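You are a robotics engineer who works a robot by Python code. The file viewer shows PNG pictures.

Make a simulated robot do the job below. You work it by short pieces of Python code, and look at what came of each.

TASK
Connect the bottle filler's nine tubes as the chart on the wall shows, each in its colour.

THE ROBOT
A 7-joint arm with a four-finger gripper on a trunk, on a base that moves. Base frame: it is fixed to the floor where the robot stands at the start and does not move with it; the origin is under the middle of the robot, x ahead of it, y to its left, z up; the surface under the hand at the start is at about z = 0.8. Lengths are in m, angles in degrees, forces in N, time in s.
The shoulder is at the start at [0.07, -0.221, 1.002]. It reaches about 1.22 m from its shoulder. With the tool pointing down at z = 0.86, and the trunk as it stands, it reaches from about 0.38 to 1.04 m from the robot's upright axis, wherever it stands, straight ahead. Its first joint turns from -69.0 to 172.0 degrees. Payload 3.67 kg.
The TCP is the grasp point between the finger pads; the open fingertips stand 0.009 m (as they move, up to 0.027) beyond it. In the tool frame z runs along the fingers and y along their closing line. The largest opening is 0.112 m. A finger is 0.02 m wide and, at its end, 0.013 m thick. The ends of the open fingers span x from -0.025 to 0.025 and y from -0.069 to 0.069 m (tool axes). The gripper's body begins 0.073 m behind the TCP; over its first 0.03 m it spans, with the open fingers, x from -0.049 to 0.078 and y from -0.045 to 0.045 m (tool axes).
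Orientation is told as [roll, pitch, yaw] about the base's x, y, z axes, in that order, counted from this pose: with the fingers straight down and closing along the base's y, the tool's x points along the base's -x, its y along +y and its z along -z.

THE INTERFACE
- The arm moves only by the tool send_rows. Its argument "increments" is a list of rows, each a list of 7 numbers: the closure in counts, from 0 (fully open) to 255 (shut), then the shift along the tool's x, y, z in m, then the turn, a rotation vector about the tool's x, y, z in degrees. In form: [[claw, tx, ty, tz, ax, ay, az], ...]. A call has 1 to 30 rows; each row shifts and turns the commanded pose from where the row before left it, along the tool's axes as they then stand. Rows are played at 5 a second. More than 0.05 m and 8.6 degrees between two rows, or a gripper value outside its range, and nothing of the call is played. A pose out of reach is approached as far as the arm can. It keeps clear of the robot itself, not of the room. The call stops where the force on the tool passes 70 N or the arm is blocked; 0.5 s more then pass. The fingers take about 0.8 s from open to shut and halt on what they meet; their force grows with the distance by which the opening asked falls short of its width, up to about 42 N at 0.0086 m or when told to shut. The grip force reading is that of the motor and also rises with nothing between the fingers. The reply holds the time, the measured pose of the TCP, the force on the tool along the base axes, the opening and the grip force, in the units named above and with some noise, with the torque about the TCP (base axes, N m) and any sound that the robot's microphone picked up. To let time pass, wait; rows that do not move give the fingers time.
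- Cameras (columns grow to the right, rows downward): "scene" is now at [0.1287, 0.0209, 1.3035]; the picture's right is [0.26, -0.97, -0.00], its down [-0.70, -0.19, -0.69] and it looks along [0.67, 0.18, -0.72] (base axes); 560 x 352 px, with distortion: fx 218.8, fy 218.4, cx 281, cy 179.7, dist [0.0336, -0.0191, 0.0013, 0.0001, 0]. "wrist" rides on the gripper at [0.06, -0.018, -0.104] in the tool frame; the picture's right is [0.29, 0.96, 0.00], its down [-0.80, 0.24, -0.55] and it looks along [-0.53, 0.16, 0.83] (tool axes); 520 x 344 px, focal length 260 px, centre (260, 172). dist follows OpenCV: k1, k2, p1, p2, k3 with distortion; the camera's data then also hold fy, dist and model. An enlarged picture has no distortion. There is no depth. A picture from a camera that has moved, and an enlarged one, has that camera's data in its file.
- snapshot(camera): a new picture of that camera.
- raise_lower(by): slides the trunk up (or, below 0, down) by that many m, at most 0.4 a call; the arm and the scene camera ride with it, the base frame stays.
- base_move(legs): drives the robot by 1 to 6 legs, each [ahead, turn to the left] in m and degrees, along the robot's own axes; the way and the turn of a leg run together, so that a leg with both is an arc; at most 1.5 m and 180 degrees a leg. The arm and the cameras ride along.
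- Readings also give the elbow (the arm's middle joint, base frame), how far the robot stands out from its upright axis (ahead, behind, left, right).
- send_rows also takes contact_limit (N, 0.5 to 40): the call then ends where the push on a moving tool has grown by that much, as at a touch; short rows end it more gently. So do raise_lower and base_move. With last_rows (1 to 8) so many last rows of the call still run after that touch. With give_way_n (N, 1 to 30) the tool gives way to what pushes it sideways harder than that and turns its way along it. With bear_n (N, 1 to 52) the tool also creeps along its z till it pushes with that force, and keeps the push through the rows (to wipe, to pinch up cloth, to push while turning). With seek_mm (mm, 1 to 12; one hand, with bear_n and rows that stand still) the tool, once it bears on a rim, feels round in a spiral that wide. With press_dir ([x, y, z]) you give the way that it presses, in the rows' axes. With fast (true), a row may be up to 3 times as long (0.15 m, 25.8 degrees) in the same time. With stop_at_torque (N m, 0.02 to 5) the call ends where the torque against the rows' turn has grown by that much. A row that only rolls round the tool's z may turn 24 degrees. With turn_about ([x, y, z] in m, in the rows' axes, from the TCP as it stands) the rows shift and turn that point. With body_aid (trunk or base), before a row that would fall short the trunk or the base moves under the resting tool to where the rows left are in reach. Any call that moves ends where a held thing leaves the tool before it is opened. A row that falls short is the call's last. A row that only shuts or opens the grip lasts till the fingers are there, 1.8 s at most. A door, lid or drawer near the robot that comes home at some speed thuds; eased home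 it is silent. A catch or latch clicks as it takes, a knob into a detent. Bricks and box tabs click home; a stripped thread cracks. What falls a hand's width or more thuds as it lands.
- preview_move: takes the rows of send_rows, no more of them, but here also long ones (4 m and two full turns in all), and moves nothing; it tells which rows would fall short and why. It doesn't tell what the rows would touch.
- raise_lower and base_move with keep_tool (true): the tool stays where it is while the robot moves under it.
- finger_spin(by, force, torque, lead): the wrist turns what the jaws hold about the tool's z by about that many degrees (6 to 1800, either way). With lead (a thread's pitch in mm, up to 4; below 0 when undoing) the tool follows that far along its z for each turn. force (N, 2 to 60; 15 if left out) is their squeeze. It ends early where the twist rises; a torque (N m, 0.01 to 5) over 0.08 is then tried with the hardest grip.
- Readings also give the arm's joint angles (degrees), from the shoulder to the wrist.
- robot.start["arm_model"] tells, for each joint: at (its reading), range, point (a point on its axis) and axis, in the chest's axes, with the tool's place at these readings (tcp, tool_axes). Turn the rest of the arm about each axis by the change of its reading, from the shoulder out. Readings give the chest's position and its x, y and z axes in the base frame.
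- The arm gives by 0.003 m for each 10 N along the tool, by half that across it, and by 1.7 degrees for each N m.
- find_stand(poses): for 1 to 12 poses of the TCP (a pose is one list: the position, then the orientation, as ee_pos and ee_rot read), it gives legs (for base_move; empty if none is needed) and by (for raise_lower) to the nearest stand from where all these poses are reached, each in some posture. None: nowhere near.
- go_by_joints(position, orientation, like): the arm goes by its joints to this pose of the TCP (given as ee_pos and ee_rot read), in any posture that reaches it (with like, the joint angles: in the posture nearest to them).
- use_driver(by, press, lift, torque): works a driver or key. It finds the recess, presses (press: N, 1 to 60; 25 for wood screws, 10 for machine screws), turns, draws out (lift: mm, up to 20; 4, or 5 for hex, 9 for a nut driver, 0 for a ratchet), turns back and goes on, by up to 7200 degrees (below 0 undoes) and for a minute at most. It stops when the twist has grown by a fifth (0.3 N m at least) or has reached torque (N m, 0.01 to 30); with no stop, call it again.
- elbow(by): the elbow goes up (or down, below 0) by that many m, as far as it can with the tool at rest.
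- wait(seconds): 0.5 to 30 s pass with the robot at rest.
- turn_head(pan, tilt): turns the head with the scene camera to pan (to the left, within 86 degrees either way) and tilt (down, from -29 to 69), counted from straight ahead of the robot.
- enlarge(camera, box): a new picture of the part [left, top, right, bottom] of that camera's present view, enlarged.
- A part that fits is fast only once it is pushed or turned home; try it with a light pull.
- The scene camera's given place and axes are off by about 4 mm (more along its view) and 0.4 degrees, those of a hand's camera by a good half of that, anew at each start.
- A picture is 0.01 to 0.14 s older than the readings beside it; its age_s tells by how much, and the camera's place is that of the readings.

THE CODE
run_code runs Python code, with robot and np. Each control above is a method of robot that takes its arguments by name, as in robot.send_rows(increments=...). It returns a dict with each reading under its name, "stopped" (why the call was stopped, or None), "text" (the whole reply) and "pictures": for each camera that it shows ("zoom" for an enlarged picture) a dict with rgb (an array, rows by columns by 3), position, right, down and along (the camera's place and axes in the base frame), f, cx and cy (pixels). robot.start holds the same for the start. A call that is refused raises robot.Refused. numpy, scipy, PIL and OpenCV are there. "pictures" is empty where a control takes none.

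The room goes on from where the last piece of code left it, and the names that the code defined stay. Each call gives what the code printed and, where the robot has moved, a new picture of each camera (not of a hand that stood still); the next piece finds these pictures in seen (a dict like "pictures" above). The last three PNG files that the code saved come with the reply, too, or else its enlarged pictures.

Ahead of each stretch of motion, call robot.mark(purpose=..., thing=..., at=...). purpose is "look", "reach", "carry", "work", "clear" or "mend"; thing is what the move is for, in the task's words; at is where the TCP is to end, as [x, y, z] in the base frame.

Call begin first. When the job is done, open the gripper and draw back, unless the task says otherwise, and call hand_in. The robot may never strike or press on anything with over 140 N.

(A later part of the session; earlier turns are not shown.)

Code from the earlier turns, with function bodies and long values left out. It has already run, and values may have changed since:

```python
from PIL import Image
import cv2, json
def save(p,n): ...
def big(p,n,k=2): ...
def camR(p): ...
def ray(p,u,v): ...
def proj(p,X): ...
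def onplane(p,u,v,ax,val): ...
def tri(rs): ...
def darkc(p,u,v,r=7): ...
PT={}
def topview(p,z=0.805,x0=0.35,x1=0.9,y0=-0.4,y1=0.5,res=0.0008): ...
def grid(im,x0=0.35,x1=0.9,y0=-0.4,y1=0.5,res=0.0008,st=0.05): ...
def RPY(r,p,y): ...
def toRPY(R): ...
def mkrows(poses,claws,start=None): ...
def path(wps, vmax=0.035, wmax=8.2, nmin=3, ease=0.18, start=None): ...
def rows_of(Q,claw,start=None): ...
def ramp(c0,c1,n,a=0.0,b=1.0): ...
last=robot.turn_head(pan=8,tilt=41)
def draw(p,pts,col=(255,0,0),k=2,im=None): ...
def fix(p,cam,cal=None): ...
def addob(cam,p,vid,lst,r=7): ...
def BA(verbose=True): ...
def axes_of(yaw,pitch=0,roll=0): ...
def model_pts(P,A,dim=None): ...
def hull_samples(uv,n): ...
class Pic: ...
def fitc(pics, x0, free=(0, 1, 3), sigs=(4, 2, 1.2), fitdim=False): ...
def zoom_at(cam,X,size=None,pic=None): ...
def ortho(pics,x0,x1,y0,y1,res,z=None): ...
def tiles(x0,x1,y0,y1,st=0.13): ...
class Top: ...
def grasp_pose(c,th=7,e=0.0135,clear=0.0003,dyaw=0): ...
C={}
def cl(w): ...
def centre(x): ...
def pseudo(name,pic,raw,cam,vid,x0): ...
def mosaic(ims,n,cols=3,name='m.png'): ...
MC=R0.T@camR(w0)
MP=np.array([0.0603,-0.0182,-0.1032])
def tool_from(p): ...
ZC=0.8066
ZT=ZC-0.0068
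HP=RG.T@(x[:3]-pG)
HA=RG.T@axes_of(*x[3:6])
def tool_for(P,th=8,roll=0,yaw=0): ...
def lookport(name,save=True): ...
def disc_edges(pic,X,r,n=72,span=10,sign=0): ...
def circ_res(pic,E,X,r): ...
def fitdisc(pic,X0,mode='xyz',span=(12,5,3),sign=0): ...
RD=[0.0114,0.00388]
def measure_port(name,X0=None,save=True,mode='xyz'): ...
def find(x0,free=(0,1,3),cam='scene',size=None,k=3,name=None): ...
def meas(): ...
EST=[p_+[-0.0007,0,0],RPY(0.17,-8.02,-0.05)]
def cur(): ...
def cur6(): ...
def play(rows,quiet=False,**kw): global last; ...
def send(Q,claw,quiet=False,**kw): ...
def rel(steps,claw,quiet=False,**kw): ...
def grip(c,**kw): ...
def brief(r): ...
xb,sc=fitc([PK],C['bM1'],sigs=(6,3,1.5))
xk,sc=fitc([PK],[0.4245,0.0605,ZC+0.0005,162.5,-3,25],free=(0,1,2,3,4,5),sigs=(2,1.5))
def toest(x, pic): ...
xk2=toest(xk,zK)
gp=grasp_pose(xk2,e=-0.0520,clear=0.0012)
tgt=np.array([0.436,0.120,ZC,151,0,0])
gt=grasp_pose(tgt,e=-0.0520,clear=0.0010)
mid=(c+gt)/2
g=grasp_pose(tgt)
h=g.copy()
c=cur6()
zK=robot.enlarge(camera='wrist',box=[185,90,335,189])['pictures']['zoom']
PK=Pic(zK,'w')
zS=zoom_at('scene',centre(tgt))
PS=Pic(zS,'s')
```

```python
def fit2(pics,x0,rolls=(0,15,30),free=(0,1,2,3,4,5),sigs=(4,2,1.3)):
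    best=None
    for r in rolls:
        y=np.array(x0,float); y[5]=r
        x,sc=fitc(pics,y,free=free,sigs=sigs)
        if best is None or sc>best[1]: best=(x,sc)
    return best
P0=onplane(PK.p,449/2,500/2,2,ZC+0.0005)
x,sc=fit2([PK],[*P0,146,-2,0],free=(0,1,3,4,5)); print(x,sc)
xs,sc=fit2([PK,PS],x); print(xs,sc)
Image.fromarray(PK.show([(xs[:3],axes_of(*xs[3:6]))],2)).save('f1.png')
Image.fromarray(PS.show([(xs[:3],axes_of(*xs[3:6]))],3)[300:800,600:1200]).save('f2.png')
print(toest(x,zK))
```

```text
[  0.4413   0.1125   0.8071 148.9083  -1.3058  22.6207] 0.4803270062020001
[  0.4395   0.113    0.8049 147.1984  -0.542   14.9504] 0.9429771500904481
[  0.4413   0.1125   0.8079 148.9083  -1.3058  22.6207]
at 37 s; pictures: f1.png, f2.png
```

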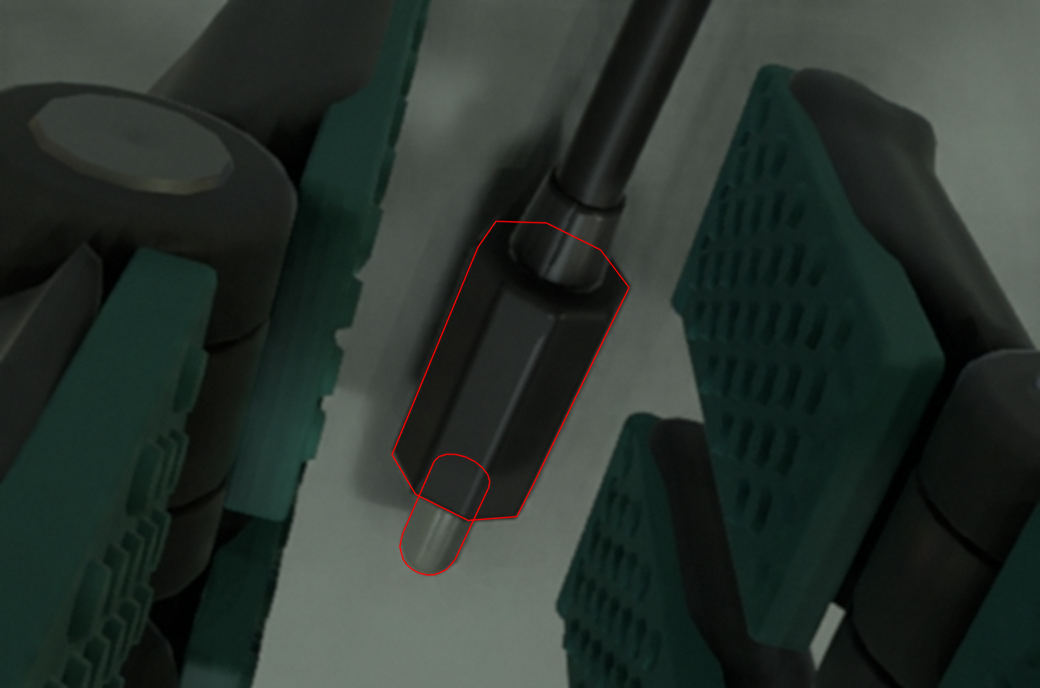

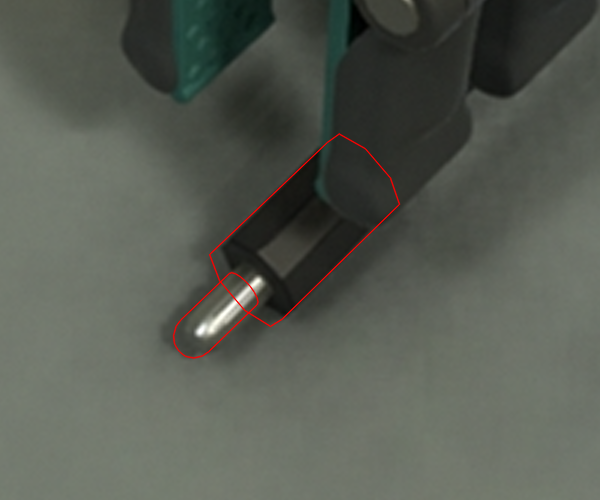

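```python
def descend(g,w,lim=4):
    g1=g.copy(); g1[2]+=0.006
    Q=np.vstack([path([g1],vmax=0.012,nmin=2),[g1+(g-g1)*t for t in (0.4,0.75,1.0)]])
    return send(Q,cl(w),contact_limit=lim)
def inhand(x0,rolls=(0,),save='hand.png',free=(0,1,3,5)):
    # coupler still on the table: fit with its height known, then express it in the hand
    global HP,HA
    z=robot.enlarge(camera='wrist',box=[195,130,305,203+12])['pictures']['zoom']; P_=Pic(z,'w')
    rgb=cv2.GaussianBlur(z['rgb'].astype(np.float32),(0,0),1.5); green=((rgb[...,1]-rgb[...,0])>0.3*rgb[...,1]+1.5)&(rgb[...,1]>rgb[...,2]*0.97)
    p,R=tool_from(z); x0=np.array(x0,float).copy()
    x0[:3]=p+R@(EST[1].T@(x0[:3]-EST[0]))
    # centre it between the pads
    d=R.T@(x0[:3]-p); d[1]=-0.0003; x0[:3]=p+R@d; x0[3]=np.degrees(np.arctan2(-R[1,0],-R[0,0]))
    # leave out the side that the left finger hides
    m=np.ones(green.shape); a=P_.proj(np.array([p+R@[xx,-0.0045,0.022] for xx in (0.02,-0.07)])); 
    poly=np.array([a[0],a[1],[0,a[1][1]],[0,a[0][1]]]).astype(np.int32); cv2.fillPoly(m,[poly],0); P_.mask=m
    x,sc=fit2([P_],x0,rolls=rolls,free=free,sigs=(5,2.5,1.3))
    HP=R.T@(x[:3]-p); HA=R.T@axes_of(*x[3:6])
    print('in hand',(HP*1e3).round(1),'axis',HA[:,0].round(3),'roll',round(x[5],1),'score',round(sc,2))
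    Image.fromarray(P_.show([(x[:3],axes_of(*x[3:6]))],2,im=cv2.resize(np.clip(z['rgb']*1.5,0,255).astype(np.uint8),None,fx=2,fy=2,interpolation=cv2.INTER_CUBIC))).save(save)
    return x
xc=np.array([0.4407,0.1127,ZC,148.5,0,0])
g=grasp_pose(xc,th=4,e=0.011,clear=0.0008)
descend(g,0.024)
if last['ee_pos'][2]<g[2]+0.0025:
    grip(255); x=inhand(xc,rolls=(0,15,30))
```

```text
stopped: None | clock=38.6 ee_pos=[0.4712, 0.0927, 0.8288] ee_rot=[-0.3, -4.0, 148.6] contact_force=[0.1, -0.2, 0.6] ft_torque=[-0.04, 0.02, -0.01] width=0.0239 finger_force=0.0 joint angles=[129.5, 14.2, 59.3, 126.5, -61.5, -52.4, -57.2]
  dp [-1.5  0.  -0.2] dR [ 0.25 -0.16  0.07]
stopped: None | clock=39.2 ee_pos=[0.4715, 0.0928, 0.8286] ee_rot=[-0.3, -4.0, 148.6] contact_force=[-0.1, -0.1, 0.0] ft_torque=[0.01, 0.01, 0.0] width=0.0151 finger_force=41.9 joint angles=[129.5, 14.1, 59.2, 126.4, -61.5, -52.3, -57.2]
  > mean force: [0.05, 0.21, -0.03]
  dp [-0.3  0.1 -0.3] dR [ 0.2  -0.12  0.05]
in hand [-35.2  -0.5  24.9] axis [-0.997 -0.025  0.07 ] roll 18.6 score 0.35
at 39 s; pictures: scene, wrist, hand.png
```

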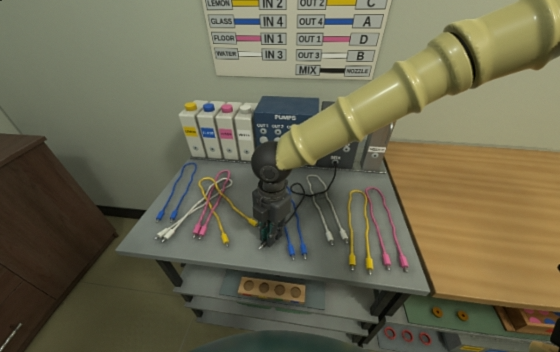

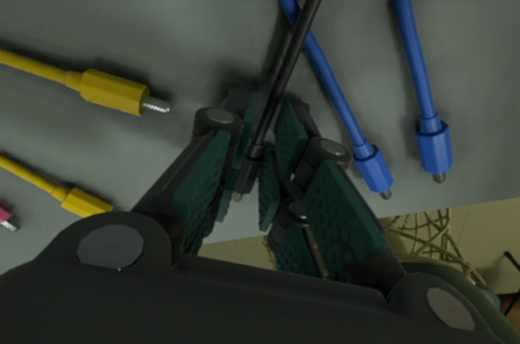

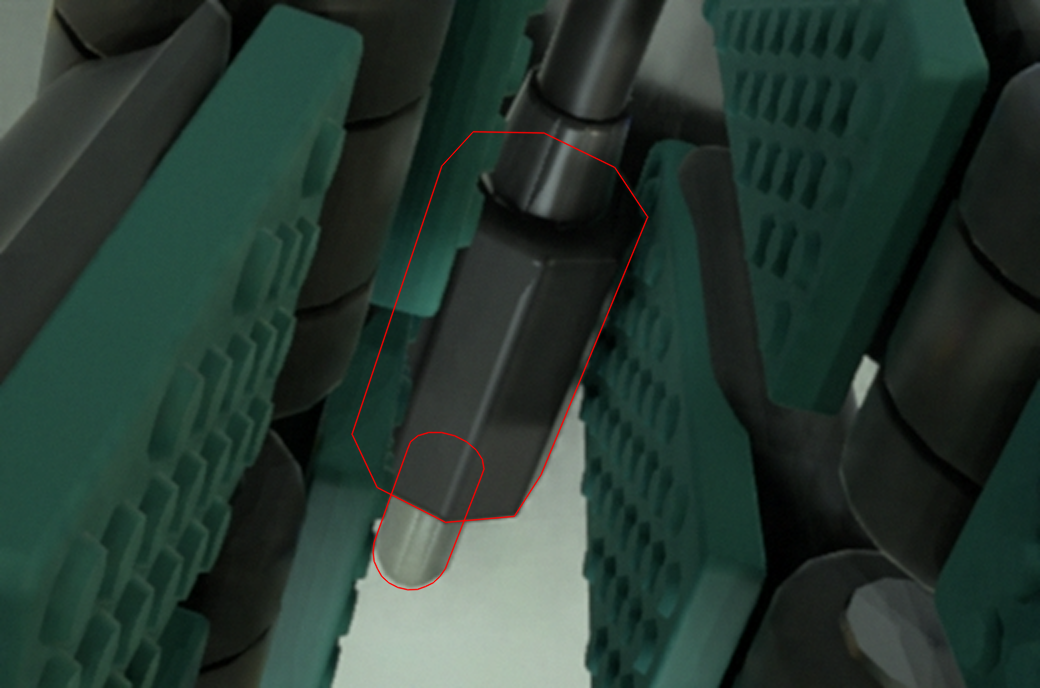

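```python
def estpic(z):
    q=dict(z); Rc=EST[1]@MC; q['position']=EST[0]+EST[1]@MP; q['right'],q['down'],q['along']=Rc[:,0],Rc[:,1],Rc[:,2]; return q
def wzoom(box): return estpic(robot.enlarge(camera='wrist',box=[int(b) for b in box])['pictures']['zoom'])
def measure_port(name,X0=None,save='port.png',sign=None):
    w=estpic(robot.snapshot(camera='wrist')['pictures']['wrist']); p_,R_=cur()
    X0=PT[name] if X0 is None else X0
    u,v=proj(fix(w,'w'),X0)[0]; l,t=int(u-55),int(v-50)
    z=wzoom([l,t,l+110,t+73]); P_=Pic(z,'w')
    best=None
    for dy in (0,-0.002,0.002):
        for dz in (0,-0.002,0.002):
            try: X,rr,k,E=fitdisc(P_,X0+[0,dy,dz],'r',sign=sign if sign is not None else 0 if name in('LEMON','GLASS','FLOOR','WATER','NOZZLE') else -1)
            except Exception as ex: continue
            if abs(rr[0]-RD[0])<0.0005 and (best is None or k>best[2]): best=(X,rr,k,E)
    if best is None: print('no disc fit'); best=(X0,RD,0,[])
    X,rr,k,E=best
    im=P_.show([(p_+R_@HP,R_@HA)],2,im=cv2.resize(np.clip(z['rgb']*1.5,0,255).astype(np.uint8),None,fx=2,fy=2,interpolation=cv2.INTER_CUBIC)); an=np.linspace(0,2*np.pi,40)
    for r in rr:
        uv=P_.proj(X+r*np.stack([0*an,np.cos(an),np.sin(an)],1)); cv2.polylines(im,[np.round(((uv+.5)*2-.5)*16).astype(np.int32)],True,(255,255,0),1,cv2.LINE_AA,4)
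    if save: Image.fromarray(im).save(save)
    tip=p_+R_@HP+R_@HA[:,0]*0.013
    print(name,'port',X,'d',((X-PT[name])*1e3).round(1),'radii',(np.array(rr)*1e3).round(2),'n',k,'| port-tip mm',((X-tip)*1e3).round(1),'axis',(R_@HA[:,0]).round(3))
    return X,tip
PT['NOZZLE']=np.array([0.8023,-0.2181,0.8738])
HA[:,0]
pre=tool_for(PT['NOZZLE']-[0.013+0.012,0,0],th=4.5,roll=45); print(pre)
robot.mark(purpose='carry',thing='black tube to NOZZLE',at=list(map(float,pre[:3])))
c=cur6()
far=pre.copy(); far[0]-=0.05
Q=path([c+[0.01,-0.005,0.04,0,0,-5],[0.58,-0.09,0.93,15,-4,60],far,pre])
print(len(Q),robot.preview_move(increments=rows_of(Q,255)[:30])['text'])
```

```text
[ 0.7403 -0.2334  0.8897 45.0884 -3.1803 -3.1853]
23 every row is in reach
at 39 s; pictures: scene, wrist
```

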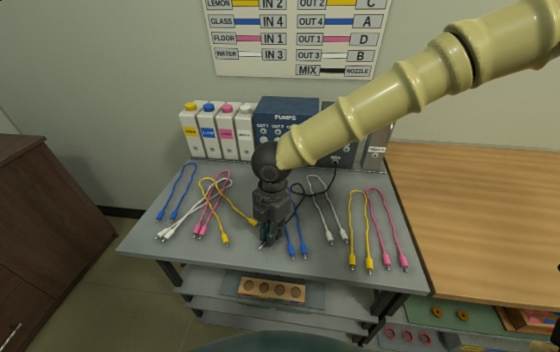

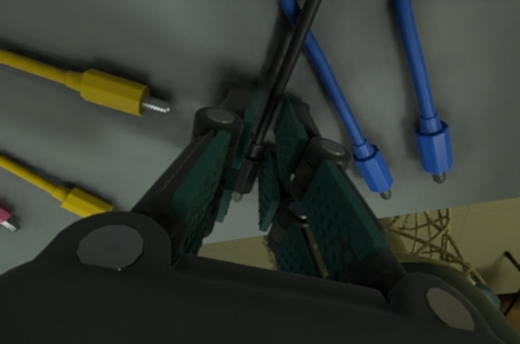

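```python
def boxpts(x0,x1,y0,y1,z0,z1,n=5):
    g=np.stack(np.meshgrid(np.linspace(x0,x1,n),np.linspace(y0,y1,n),np.linspace(z0,z1,n+2)),-1).reshape(-1,3); return g
def handpts(w):
    P=[boxpts(-.031,.031,-.045,.045,-.135,-.062,7),boxpts(-.049,-.03,-.022,.022,-.12,-.073),boxpts(.05,.085,-.036,0,-.14,-.102),boxpts(-.036,.036,-.036,.036,-.26,-.135)]
    for s in (-1,1):
        P.append(boxpts(-.025,.025,s*w/2,s*(w/2+.013),0.0,.027)); P.append(boxpts(-.026,.026,s*w/2,s*(w/2+.019),-.025,0)); P.append(boxpts(-.026,.026,s*(w/2+.005),s*max(w/2+.02,.035),-.062,-.025))
    return np.vstack(P)
DONE=['MIX']
def dbox(P,lo,hi): 
    d=np.maximum(np.array(lo)-P,P-np.array(hi)); return np.linalg.norm(np.maximum(d,0),axis=1)+np.minimum(d.max(1),0)
def dseg(P,a,b,r):
    a,b=np.array(a),np.array(b); t=np.clip((P-a)@(b-a)/((b-a)@(b-a)),0,1); return np.linalg.norm(P-a-t[:,None]*(b-a),axis=1)-r
def clearance(Q,w=0.0145,skip=()):
    H=handpts(w); out={}
    for q in np.atleast_2d(Q):
        P=H@RPY(*q[3:]).T+q[:3]
        d={'table':P[:,2]-ZT,'bottles':dbox(P,[.8028,.21,.8],[.93,.48,1.02]),'pump/mixer':dbox(P,[.8028,-.152,.8],[.93,.205,1.015]),'post':dbox(P,[.8028,-.25,.8],[.86,-.186,1.042]),
           'knobs':dbox(P,[.795,0.003,.883],[.81,.19,.914]),
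           'spout':np.minimum(dseg(P,[.80,-.218,1.022],[.745,-.218,1.02],.007),dseg(P,[.742,-.218,1.02],[.74,-.218,.955],.007))}
        for n in DONE:
            if n not in skip: d[n]=np.minimum(dseg(P,PT[n],PT[n]-[.026,0,0],.0074),dseg(P,PT[n],PT[n]-[.06,0,0],.003))
        for k,v in d.items(): out[k]=min(out.get(k,1),v.min())
    print('clear mm',{k:round(float(v)*1e3) for k,v in out.items() if v<0.02})
clearance(Q); clearance(tool_for(PT['NOZZLE']+[0.002,0,0],th=4.5,roll=45))
send(Q,255)
X,tip=measure_port('NOZZLE')
```

```text
clear mm {'table': 19, 'spout': 15}
clear mm {'post': 9, 'spout': 15}
stopped: None | clock=44.9 ee_pos=[0.7416, -0.2311, 0.8915] ee_rot=[45.0, -3.2, -3.1] contact_force=[-0.1, 0.3, -0.5] ft_torque=[0.02, 0.0, 0.01] width=0.0148 finger_force=40.9 joint angles=[135.6, 50.1, 31.9, 103.8, -16.7, -45.1, 6.3]
  dp [0.9 1.8 2.5] dR [-0.15 -0.04  0.07]
NOZZLE port [ 0.8023 -0.2186  0.8753] d [ 0.  -0.5  1.5] radii [11.39  3.5 ] n 48 | port-tip mm [11.2 -2.1 -0.9] axis [ 1.    -0.023 -0.012]
at 45 s; pictures: scene, wrist, port.png
```

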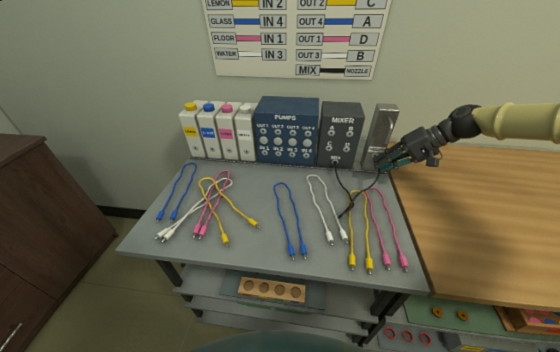

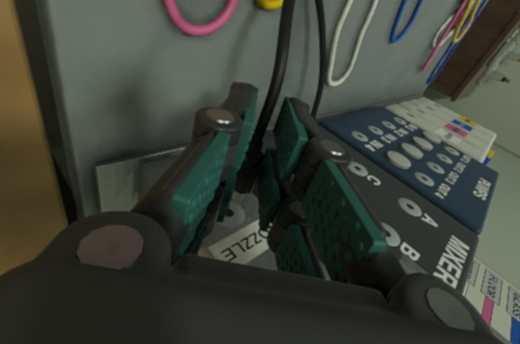

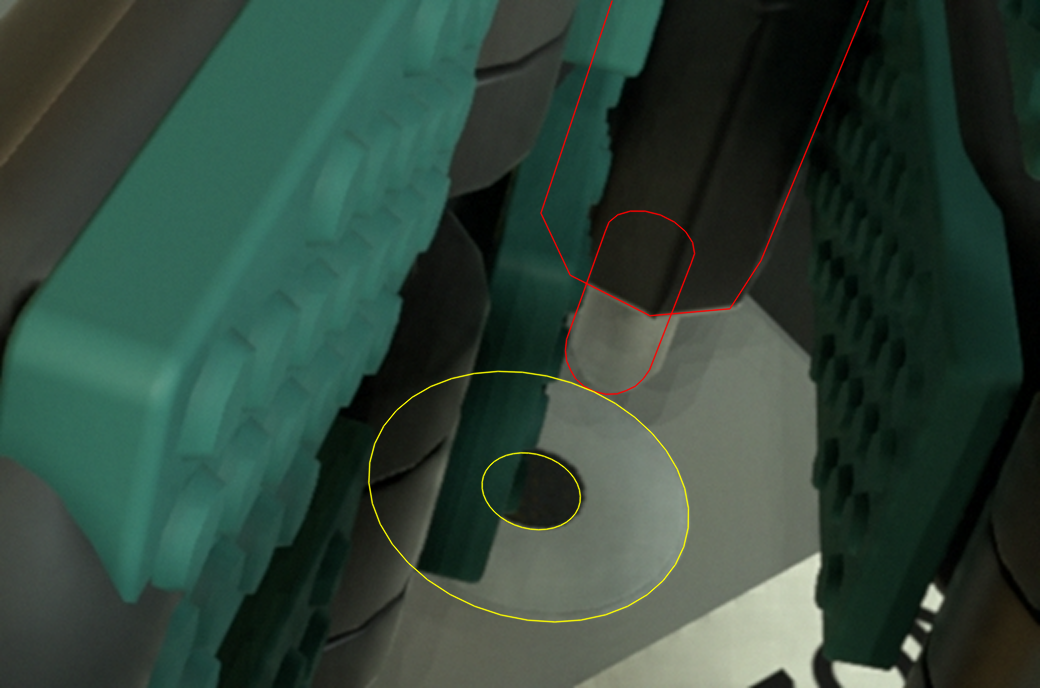

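```python
def insert(name,d,what,depth=0.0192):
    d=np.array(d,float); c0=EST[0].copy()
    robot.mark(purpose='work',thing=what,at=list(map(float,c0+d+[0.013,0,0])))
    a=d[0]-0.003
    steps=[[a*0.45,d[1]*0.7,d[2]*0.7],[a*0.55,d[1]*0.3,d[2]*0.3]]+[[0.002,0,0]]*2
    rest=depth-0.001; n=7
    steps+=[[rest/n*1.08,0,0]]*(n-1)+[[rest/n*0.52,0,0]]
    r=rel(steps,255,contact_limit=26)
    snap='snap' in r['text']; F=-r['contact_force'][0]
    print('snap',snap,'push',F,'went',((meas()[0]-c0)*1e3).round(1))
    if not snap: return False
    back=max(F,0)/3200+0.0013
    r=rel([[-back*0.6,0,0],[-back*0.4,0,0],[0,0,0],[0,0,0]],255)
    print('after pull: went',((meas()[0]-c0)*1e3).round(1),'expected',round((d[0]+0.0135)*1e3,1))
    DONE.append(name); return True
ok=insert('NOZZLE',[0.0112,-0.0023,-0.0011],'black tube into NOZZLE')
```

```text
stopped: None | clock=47.6 ee_pos=[0.7682, -0.2345, 0.8914] ee_rot=[44.9, -2.9, -2.6] contact_force=[-12.8, 0.7, 0.7] ft_torque=[0.03, 0.13, 0.2] width=0.0148 finger_force=42.0 joint angles=[132.3, 48.8, 34.4, 99.3, -15.9, -47.7, 5.3]
  > heard: snap
  dp [-3.8 -0.6 -0.3] dR [-0.08  0.33  0.55]
snap True push 12.8 went [26.6 -2.9 -1.4]
stopped: None | clock=48.4 ee_pos=[0.768, -0.2341, 0.8911] ee_rot=[44.9, -3.4, -3.1] contact_force=[2.8, 2.7, 0.3] ft_torque=[0.07, -0.06, 0.06] width=0.0148 finger_force=41.8 joint angles=[132.8, 49.0, 34.1, 99.9, -16.2, -46.7, 5.5]
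  > mean force: [2.53, 2.15, 0.15]
  dp [ 0.7 -0.4 -0.2] dR [-0.13 -0.2   0.06]
after pull: went [25.8 -2.7 -1.3] expected 24.7
at 48 s; pictures: scene, wrist
```

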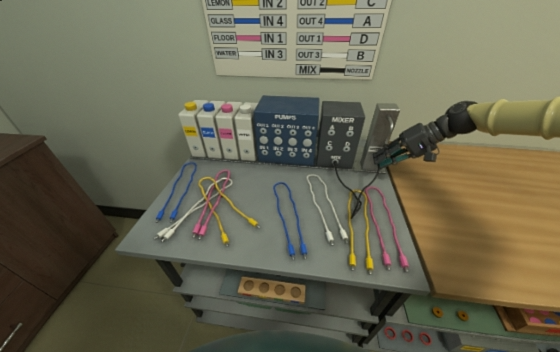

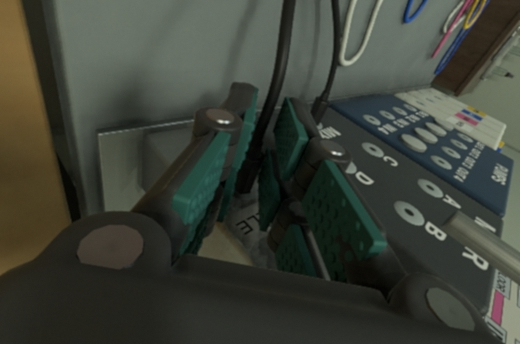

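```python
z=robot.enlarge(camera='wrist',box=[280,75,370,135])['pictures']['zoom']; big(z,'f1.png',1.5)
z=robot.enlarge(camera='scene',box=[305,140,420,230])['pictures']['zoom']; big(z,'f2.png',2)
T=Top(0.37,0.82,0.05,0.52); T.save()
```

```text
at 48 s; pictures: f1.png, f2.png, top.png
```

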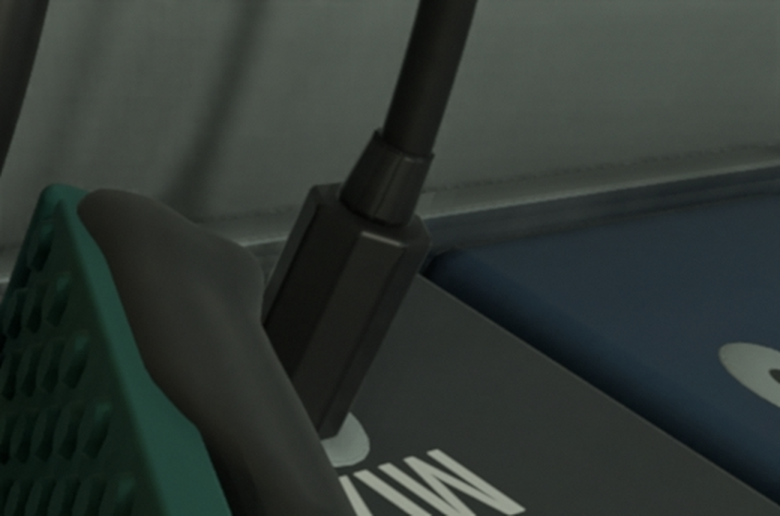

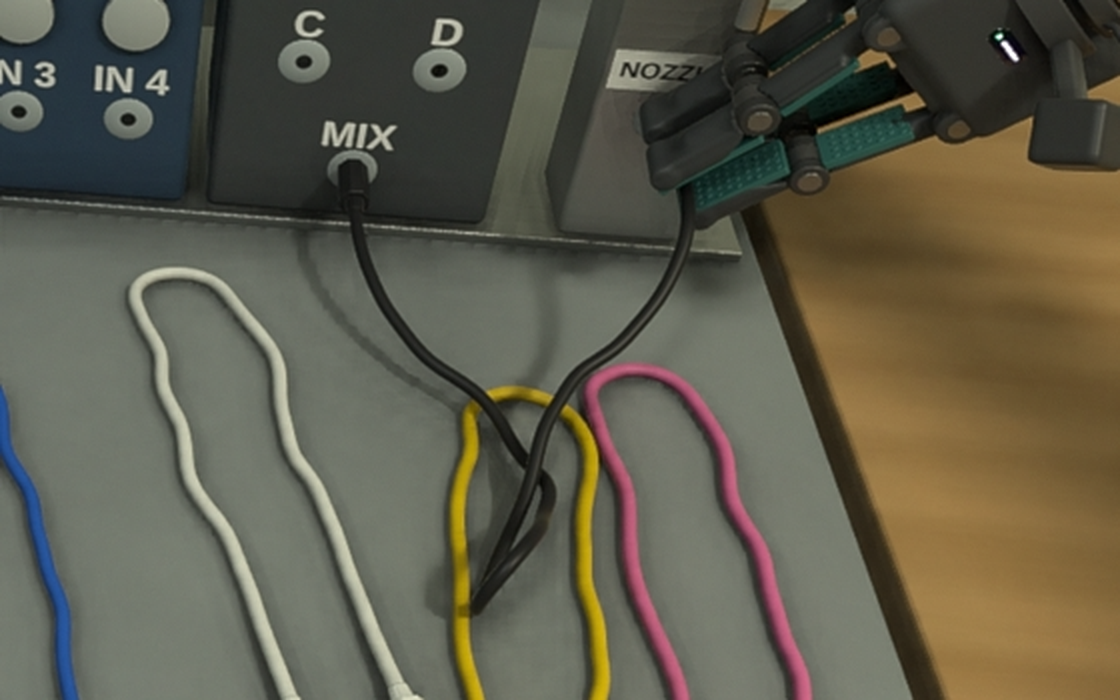

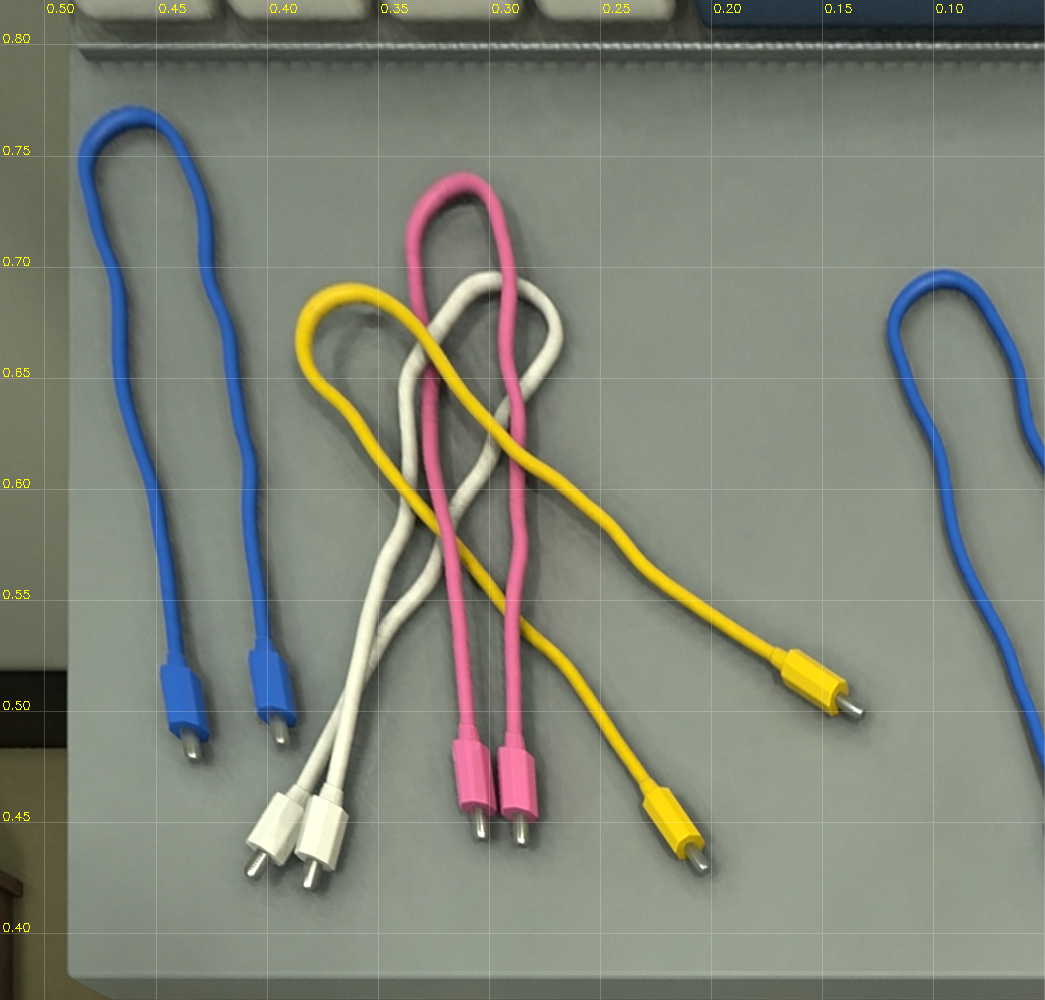

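```python
def release(what,w=0.024,dz=0.035):
    p,R=cur(); c=cur6(); up=c.copy(); up[:3]=p-R[:,2]*dz+[-0.004,0,0]
    robot.mark(purpose='clear',thing=what,at=list(map(float,up[:3])))
    grip(cl(w),quiet=True); return up
def hover_of(g,dz=0.026):
    h=g.copy(); h[2]+=dz; return h
def refine(xc,rolls=(0,),free=(0,1,3),k=2,save='hover.png',size=130):
    w=estpic(robot.snapshot(camera='wrist')['pictures']['wrist'])
    u,v=proj(fix(w,'w'),centre(xc))[0]; l=np.clip(u-size/2,0,520-size); t=np.clip(v-size/3,0,344-size*0.66)
    z=wzoom([l,t,l+size,t+size*0.66]); P_=Pic(z,'w'); best=None
    for dx,dy in [(0,0),(0.003,0),(-0.003,0),(0,0.002),(0,-0.002)]:
        x,sc=fit2([P_],np.array(xc)+[dx,dy,0,0,0,0],rolls=rolls,free=free,sigs=(5,2.5,1.3))
        if best is None or sc>best[1]: best=(x,sc)
    x,sc=best; print('wrist fit',x,round(sc,2),'d mm',((x-xc)[:3]*1e3).round(1),'dyaw',round(x[3]-xc[3],1))
    Image.fromarray(P_.show([(x[:3],axes_of(*x[3:6]))],k,im=cv2.resize(np.clip(z['rgb']*1.4,0,255).astype(np.uint8),None,fx=k,fy=k,interpolation=cv2.INTER_CUBIC))).save(save)
    return x
def inhand(x0,rolls=(0,),save='hand.png',free=(0,1,3,5)):
    global HP,HA
    z=wzoom([195,130,305,215]); P_=Pic(z,'w'); p,R=cur(); x0=np.array(x0,float).copy()
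    d=R.T@(x0[:3]-p); d[1]=-0.0003; x0[:3]=p+R@d; x0[3]=np.degrees(np.arctan2(-R[1,0],-R[0,0]))
    m=np.ones(z['rgb'].shape[:2]); a=P_.proj(np.array([p+R@[xx,-0.0045,0.022] for xx in (0.02,-0.07)]))
    poly=np.array([a[0],a[1],[0,a[1][1]],[0,a[0][1]]]).astype(np.int32); cv2.fillPoly(m,[poly],0); P_.mask=m
    x,sc=fit2([P_],x0,rolls=rolls,free=free,sigs=(5,2.5,1.3))
    HP=R.T@(x[:3]-p); HA=R.T@axes_of(*x[3:6])
    print('in hand',(HP*1e3).round(1),'axis',HA[:,0].round(3),'roll',round(x[5],1),'score',round(sc,2))
    Image.fromarray(P_.show([(x[:3],axes_of(*x[3:6]))],2,im=cv2.resize(np.clip(z['rgb']*1.5,0,255).astype(np.uint8),None,fx=2,fy=2,interpolation=cv2.INTER_CUBIC))).save(save)
    return x
def check(Q,claw=200):
    rows=rows_of(Q,claw); t=robot.preview_move(increments=rows[:30])['text']; print(len(Q),'rows:',t); clearance(Q[2:],w=0.024 if claw<250 else 0.0145); return 'every row' in t
xc,im=find([0.437,0.208,ZC,214.5]); C['yLA']=xc
g=grasp_pose(xc); h=hover_of(g)
p,R=cur(); c=cur6(); up=c.copy(); up[:3]=p-R[:,2]*0.035+[-0.008,0,0]
Q=path([up,[0.65,-0.22,0.98,28,-4,15],[0.52,0.12,0.95,0,-7,165],h],vmax=0.04,wmax=8.5)
check(Q)
```

```text
[  0.4375   0.2089   0.8066 214.0384   0.       0.    ] 0.87
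30 rows: every row is in reach
clear mm {'spout': 1}
at 48 s; pictures: scene, wrist, 197_zoom.png
```

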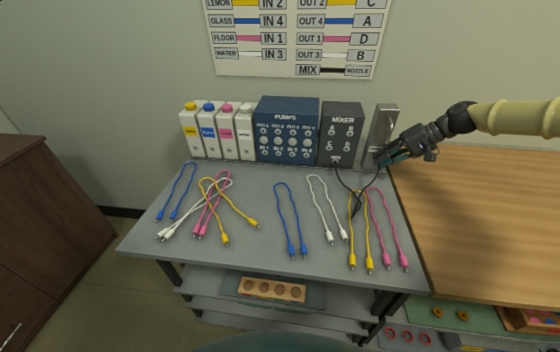

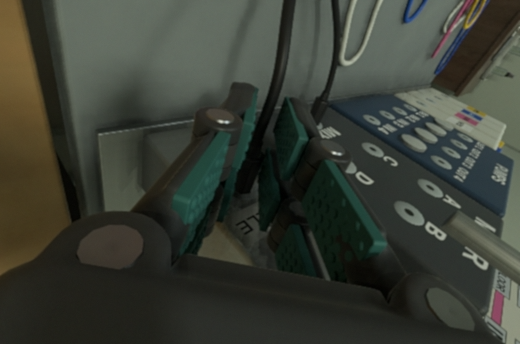

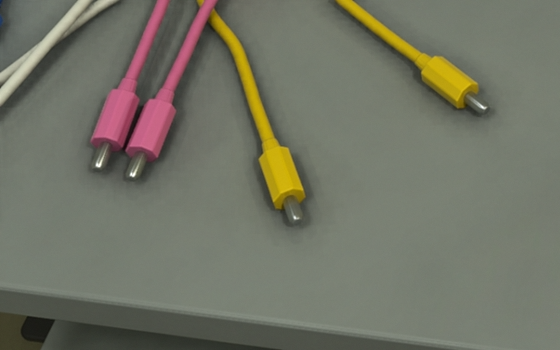

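```python
back=np.array([0.68,-0.265,0.94,*c[3:]])
Q1=path([up,back],vmax=0.03); clearance(Q1,0.024)
Q2=path([[0.57,-0.08,0.98,12,-5,70],[0.49,0.19,0.91,0,-7,190],h],vmax=0.04,wmax=8.5,start=back); clearance(Q2,0.024); print(len(Q1),len(Q2))
release('black tube at NOZZLE'); send(Q1,cl(0.024))
robot.mark(purpose='reach',thing='yellow tube, first coupler',at=list(map(float,g[:3])))
Q2=path([[0.57,-0.08,0.98,12,-5,70],[0.49,0.19,0.91,0,-7,190],h],vmax=0.04,wmax=8.5)
send(Q2,cl(0.024))
xr=refine(xc)
```

```text
clear mm {'post': 12, 'spout': 16, 'NOZZLE': 11}
clear mm {}
5 28
stopped: None | clock=50.6 ee_pos=[0.6794, -0.2634, 0.9387] ee_rot=[45.0, -3.5, -3.2] contact_force=[-0.3, 0.3, -0.2] ft_torque=[0.01, 0.0, 0.0] width=0.0246 finger_force=0.0 joint angles=[147.4, 56.4, 26.3, 110.6, -20.4, -48.5, 10.7]
  dp [-0.7  1.4 -1.2] dR [-0.04 -0.23 -0.06]
stopped: None | clock=56.6 ee_pos=[0.4727, 0.2309, 0.8564] ee_rot=[0.1, -7.3, -146.1] contact_force=[-0.4, 0.5, -0.1] ft_torque=[0.0, 0.0, -0.02] width=0.0246 finger_force=0.2 joint angles=[116.8, 2.2, 75.3, 109.6, -60.9, -72.9, -116.3]
  dp [ 1.  -1.1  0.6] dR [-0.25  0.21 -0.16]
wrist fit [  0.4369   0.2091   0.8066 214.7846   0.       0.    ] 0.72 d mm [-0.6  0.2  0. ] dyaw 0.7
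at 57 s; pictures: scene, wrist, hover.png
```

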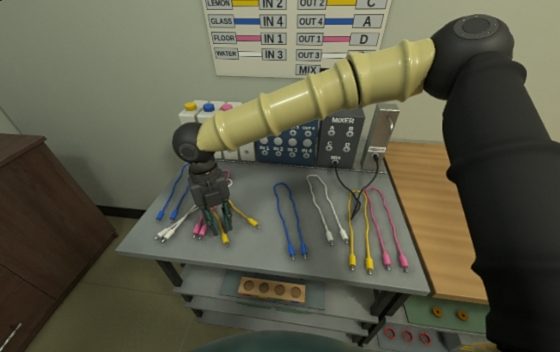

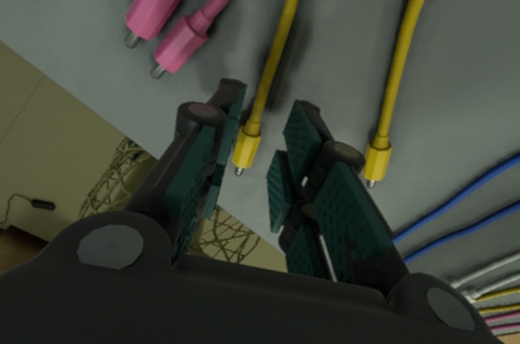

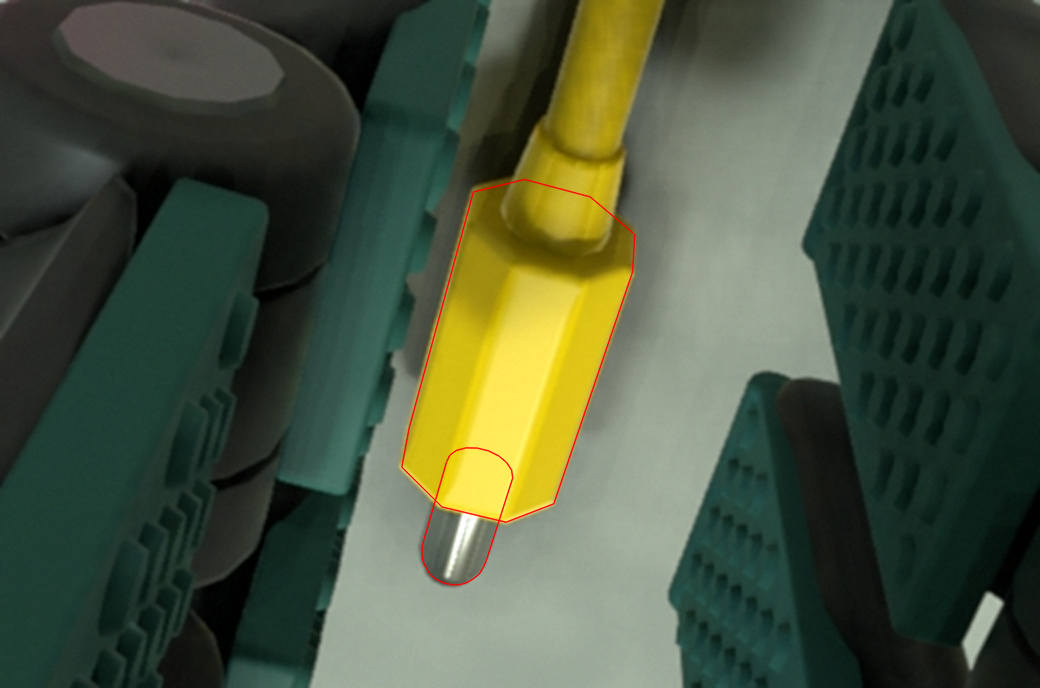

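```python
def take(xr,th=7,e=0.0135,w=0.024,rolls=(0,),clear=0.0005,dyaw=0):
    g=grasp_pose(xr,th=th,e=e,clear=clear,dyaw=dyaw)
    descend(g,w)
    dz=meas()[0][2]-g[2]; print('height over aim mm',round(dz*1e3,1))
    if dz>0.0022: print('NOT DOWN'); return None
    grip(255); return inhand(xr,rolls=rolls)
x=take(xr)
pre=tool_for(PT['IN2']-[0.025,0,0]); c=cur6()
Q=path([c+[0.008,-0.004,0.04,0,0,-8],[0.57,0.14,0.95,0,-7,105],pre+[-0.035,0,0.012,0,0,6],pre],vmax=0.035,wmax=8.5); check(Q,255)
clearance(tool_for(PT['IN2']+[0.001,0,0]))
```

```text
stopped: None | clock=58.3 ee_pos=[0.472, 0.2329, 0.8314] ee_rot=[0.1, -7.3, -145.2] contact_force=[-0.5, 1.1, -0.3] ft_torque=[-0.01, 0.0, -0.04] width=0.0246 finger_force=0.1 joint angles=[115.3, 1.6, 74.1, 109.9, -62.9, -71.6, -116.3]
  dp [1.  0.5 1.4] dR [-0.28  0.15 -0.  ]
height over aim mm 1.4
stopped: None | clock=58.9 ee_pos=[0.4715, 0.2332, 0.8312] ee_rot=[0.1, -7.3, -145.2] contact_force=[-0.4, -0.2, 0.0] ft_torque=[0.0, -0.02, 0.01] width=0.0141 finger_force=42.2 joint angles=[115.3, 1.5, 74.1, 109.9, -62.9, -71.5, -116.3]
  > mean force: [0.11, -0.07, 0.02]
  dp [-0.1  0.4  0.3] dR [-0.21  0.13 -0.  ]
in hand [-38.4  -0.   29.5] axis [-0.992  0.002  0.124] roll 6.3 score 0.5
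28 rows: every row is in reach
clear mm {}
clear mm {'pump/mixer': 3, 'knobs': 8}
at 59 s; pictures: scene, wrist, hand.png
```

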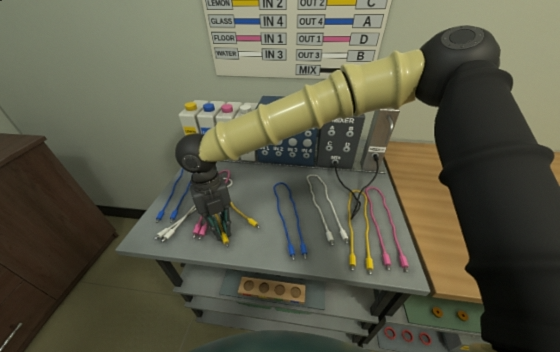

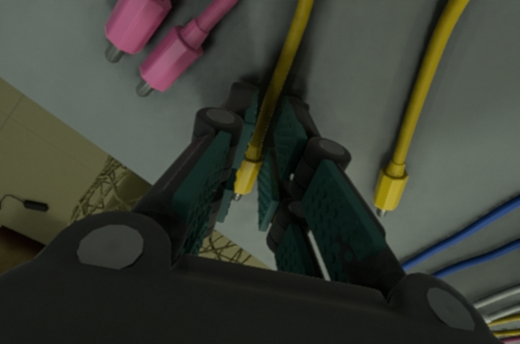

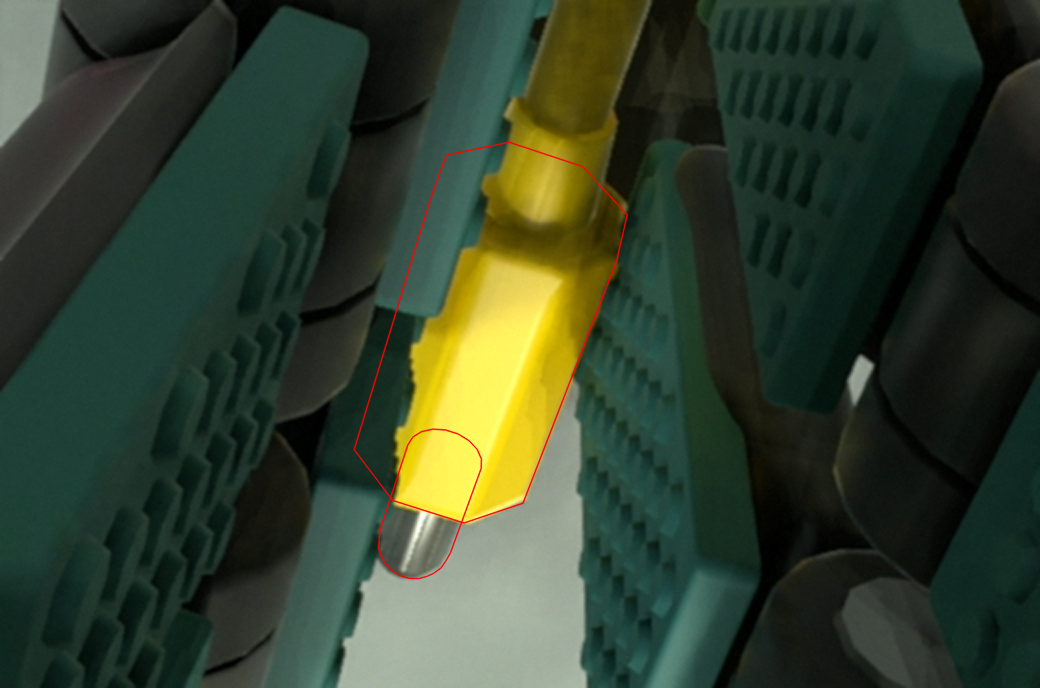

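```python
robot.mark(purpose='carry',thing='yellow tube to IN 2',at=list(map(float,pre[:3])))
send(Q,255)
X,tip=measure_port('IN2')
T=Top(0.37,0.82,-0.03,0.52); T.save()
```

```text
stopped: None | clock=65.2 ee_pos=[0.735, 0.123, 0.8761] ee_rot=[0.3, -8.0, -0.1] contact_force=[0.1, 0.7, 0.0] ft_torque=[0.05, 0.03, 0.02] width=0.0141 finger_force=41.8 joint angles=[142.6, -9.7, 30.3, 95.6, -22.3, -42.2, 45.3]
  dp [-1.1  0.6 -1. ] dR [ 0.27 -0.03 -0.05]
IN2 port [0.8027 0.1229 0.856 ] d [0.  0.3 2.7] radii [11.42  3.88] n 62 | port-tip mm [12.6 -0.2  3.1] axis [1.    0.002 0.015]
at 65 s; pictures: scene, wrist, port.png, top.png
```

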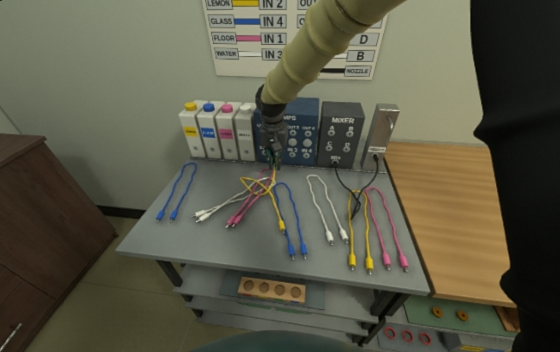

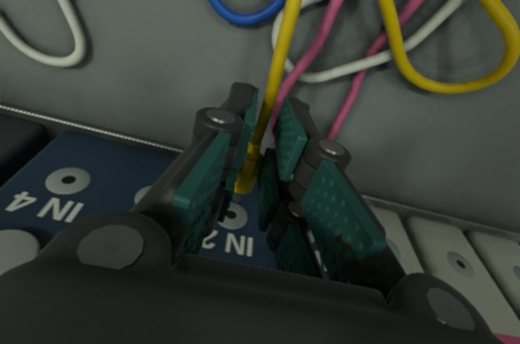

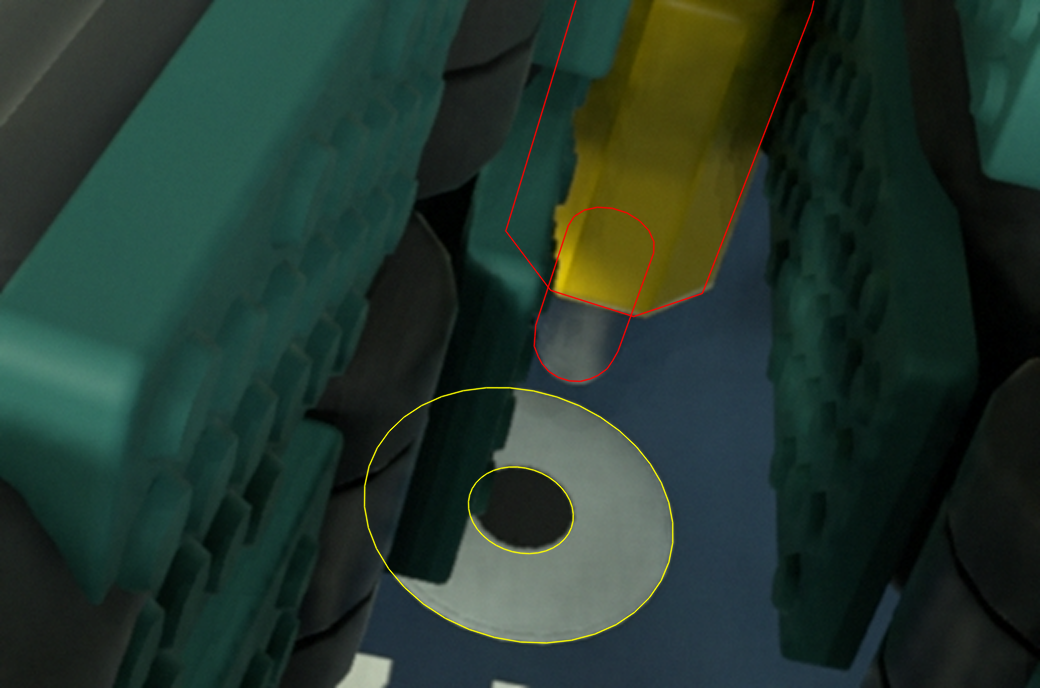

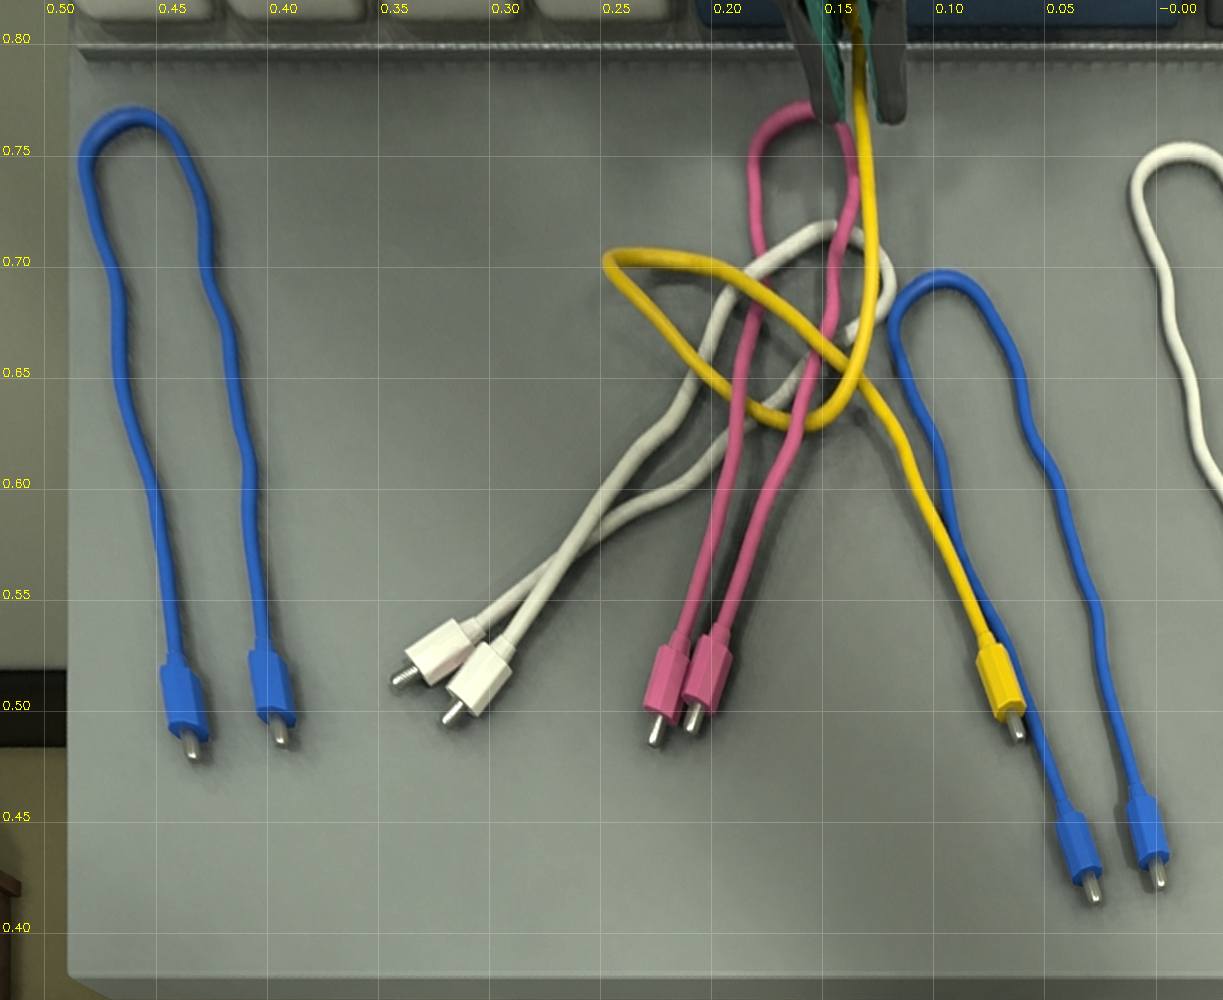

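```python
for k in ['LEMON','GLASS','FLOOR','WATER','IN1','IN2','IN3','IN4','OUT1','OUT2','OUT3','OUT4','A','B','C','D']: PT[k][2]+=0.0018
PT['LEMON']=np.array([0.8030,0.4485,PT['GLASS'][2]])
ok=insert('IN2',X-tip+[0,0,-0.0003],'yellow tube into IN 2')
T=Top(0.40,0.75,-0.03,0.40); T.save()
```

```text
stopped: None | clock=67.7 ee_pos=[0.762, 0.1233, 0.8797] ee_rot=[0.3, -7.3, 0.1] contact_force=[-12.9, 0.2, -1.8] ft_torque=[0.01, 0.35, 0.03] width=0.0141 finger_force=42.0 joint angles=[140.0, -9.3, 29.9, 90.9, -22.0, -45.3, 43.1]
  > heard: snap
  dp [-4.4 -0.3  0.1] dR [0.19 0.72 0.14]
snap True push 12.9 went [27.5 -0.4  2.9]
stopped: None | clock=68.6 ee_pos=[0.7618, 0.1233, 0.8793] ee_rot=[0.3, -7.7, 0.0] contact_force=[-2.0, 0.4, -3.2] ft_torque=[0.06, 0.17, 0.01] width=0.0141 finger_force=42.0 joint angles=[140.4, -9.5, 29.8, 91.4, -22.1, -44.6, 43.4]
  > mean force: [-1.65, 1.4, -2.08]
  dp [ 0.4 -0.2 -0.5] dR [0.27 0.25 0.02]
after pull: went [26.9 -0.4  2.4] expected 26.1
at 69 s; pictures: scene, wrist, top.png
```

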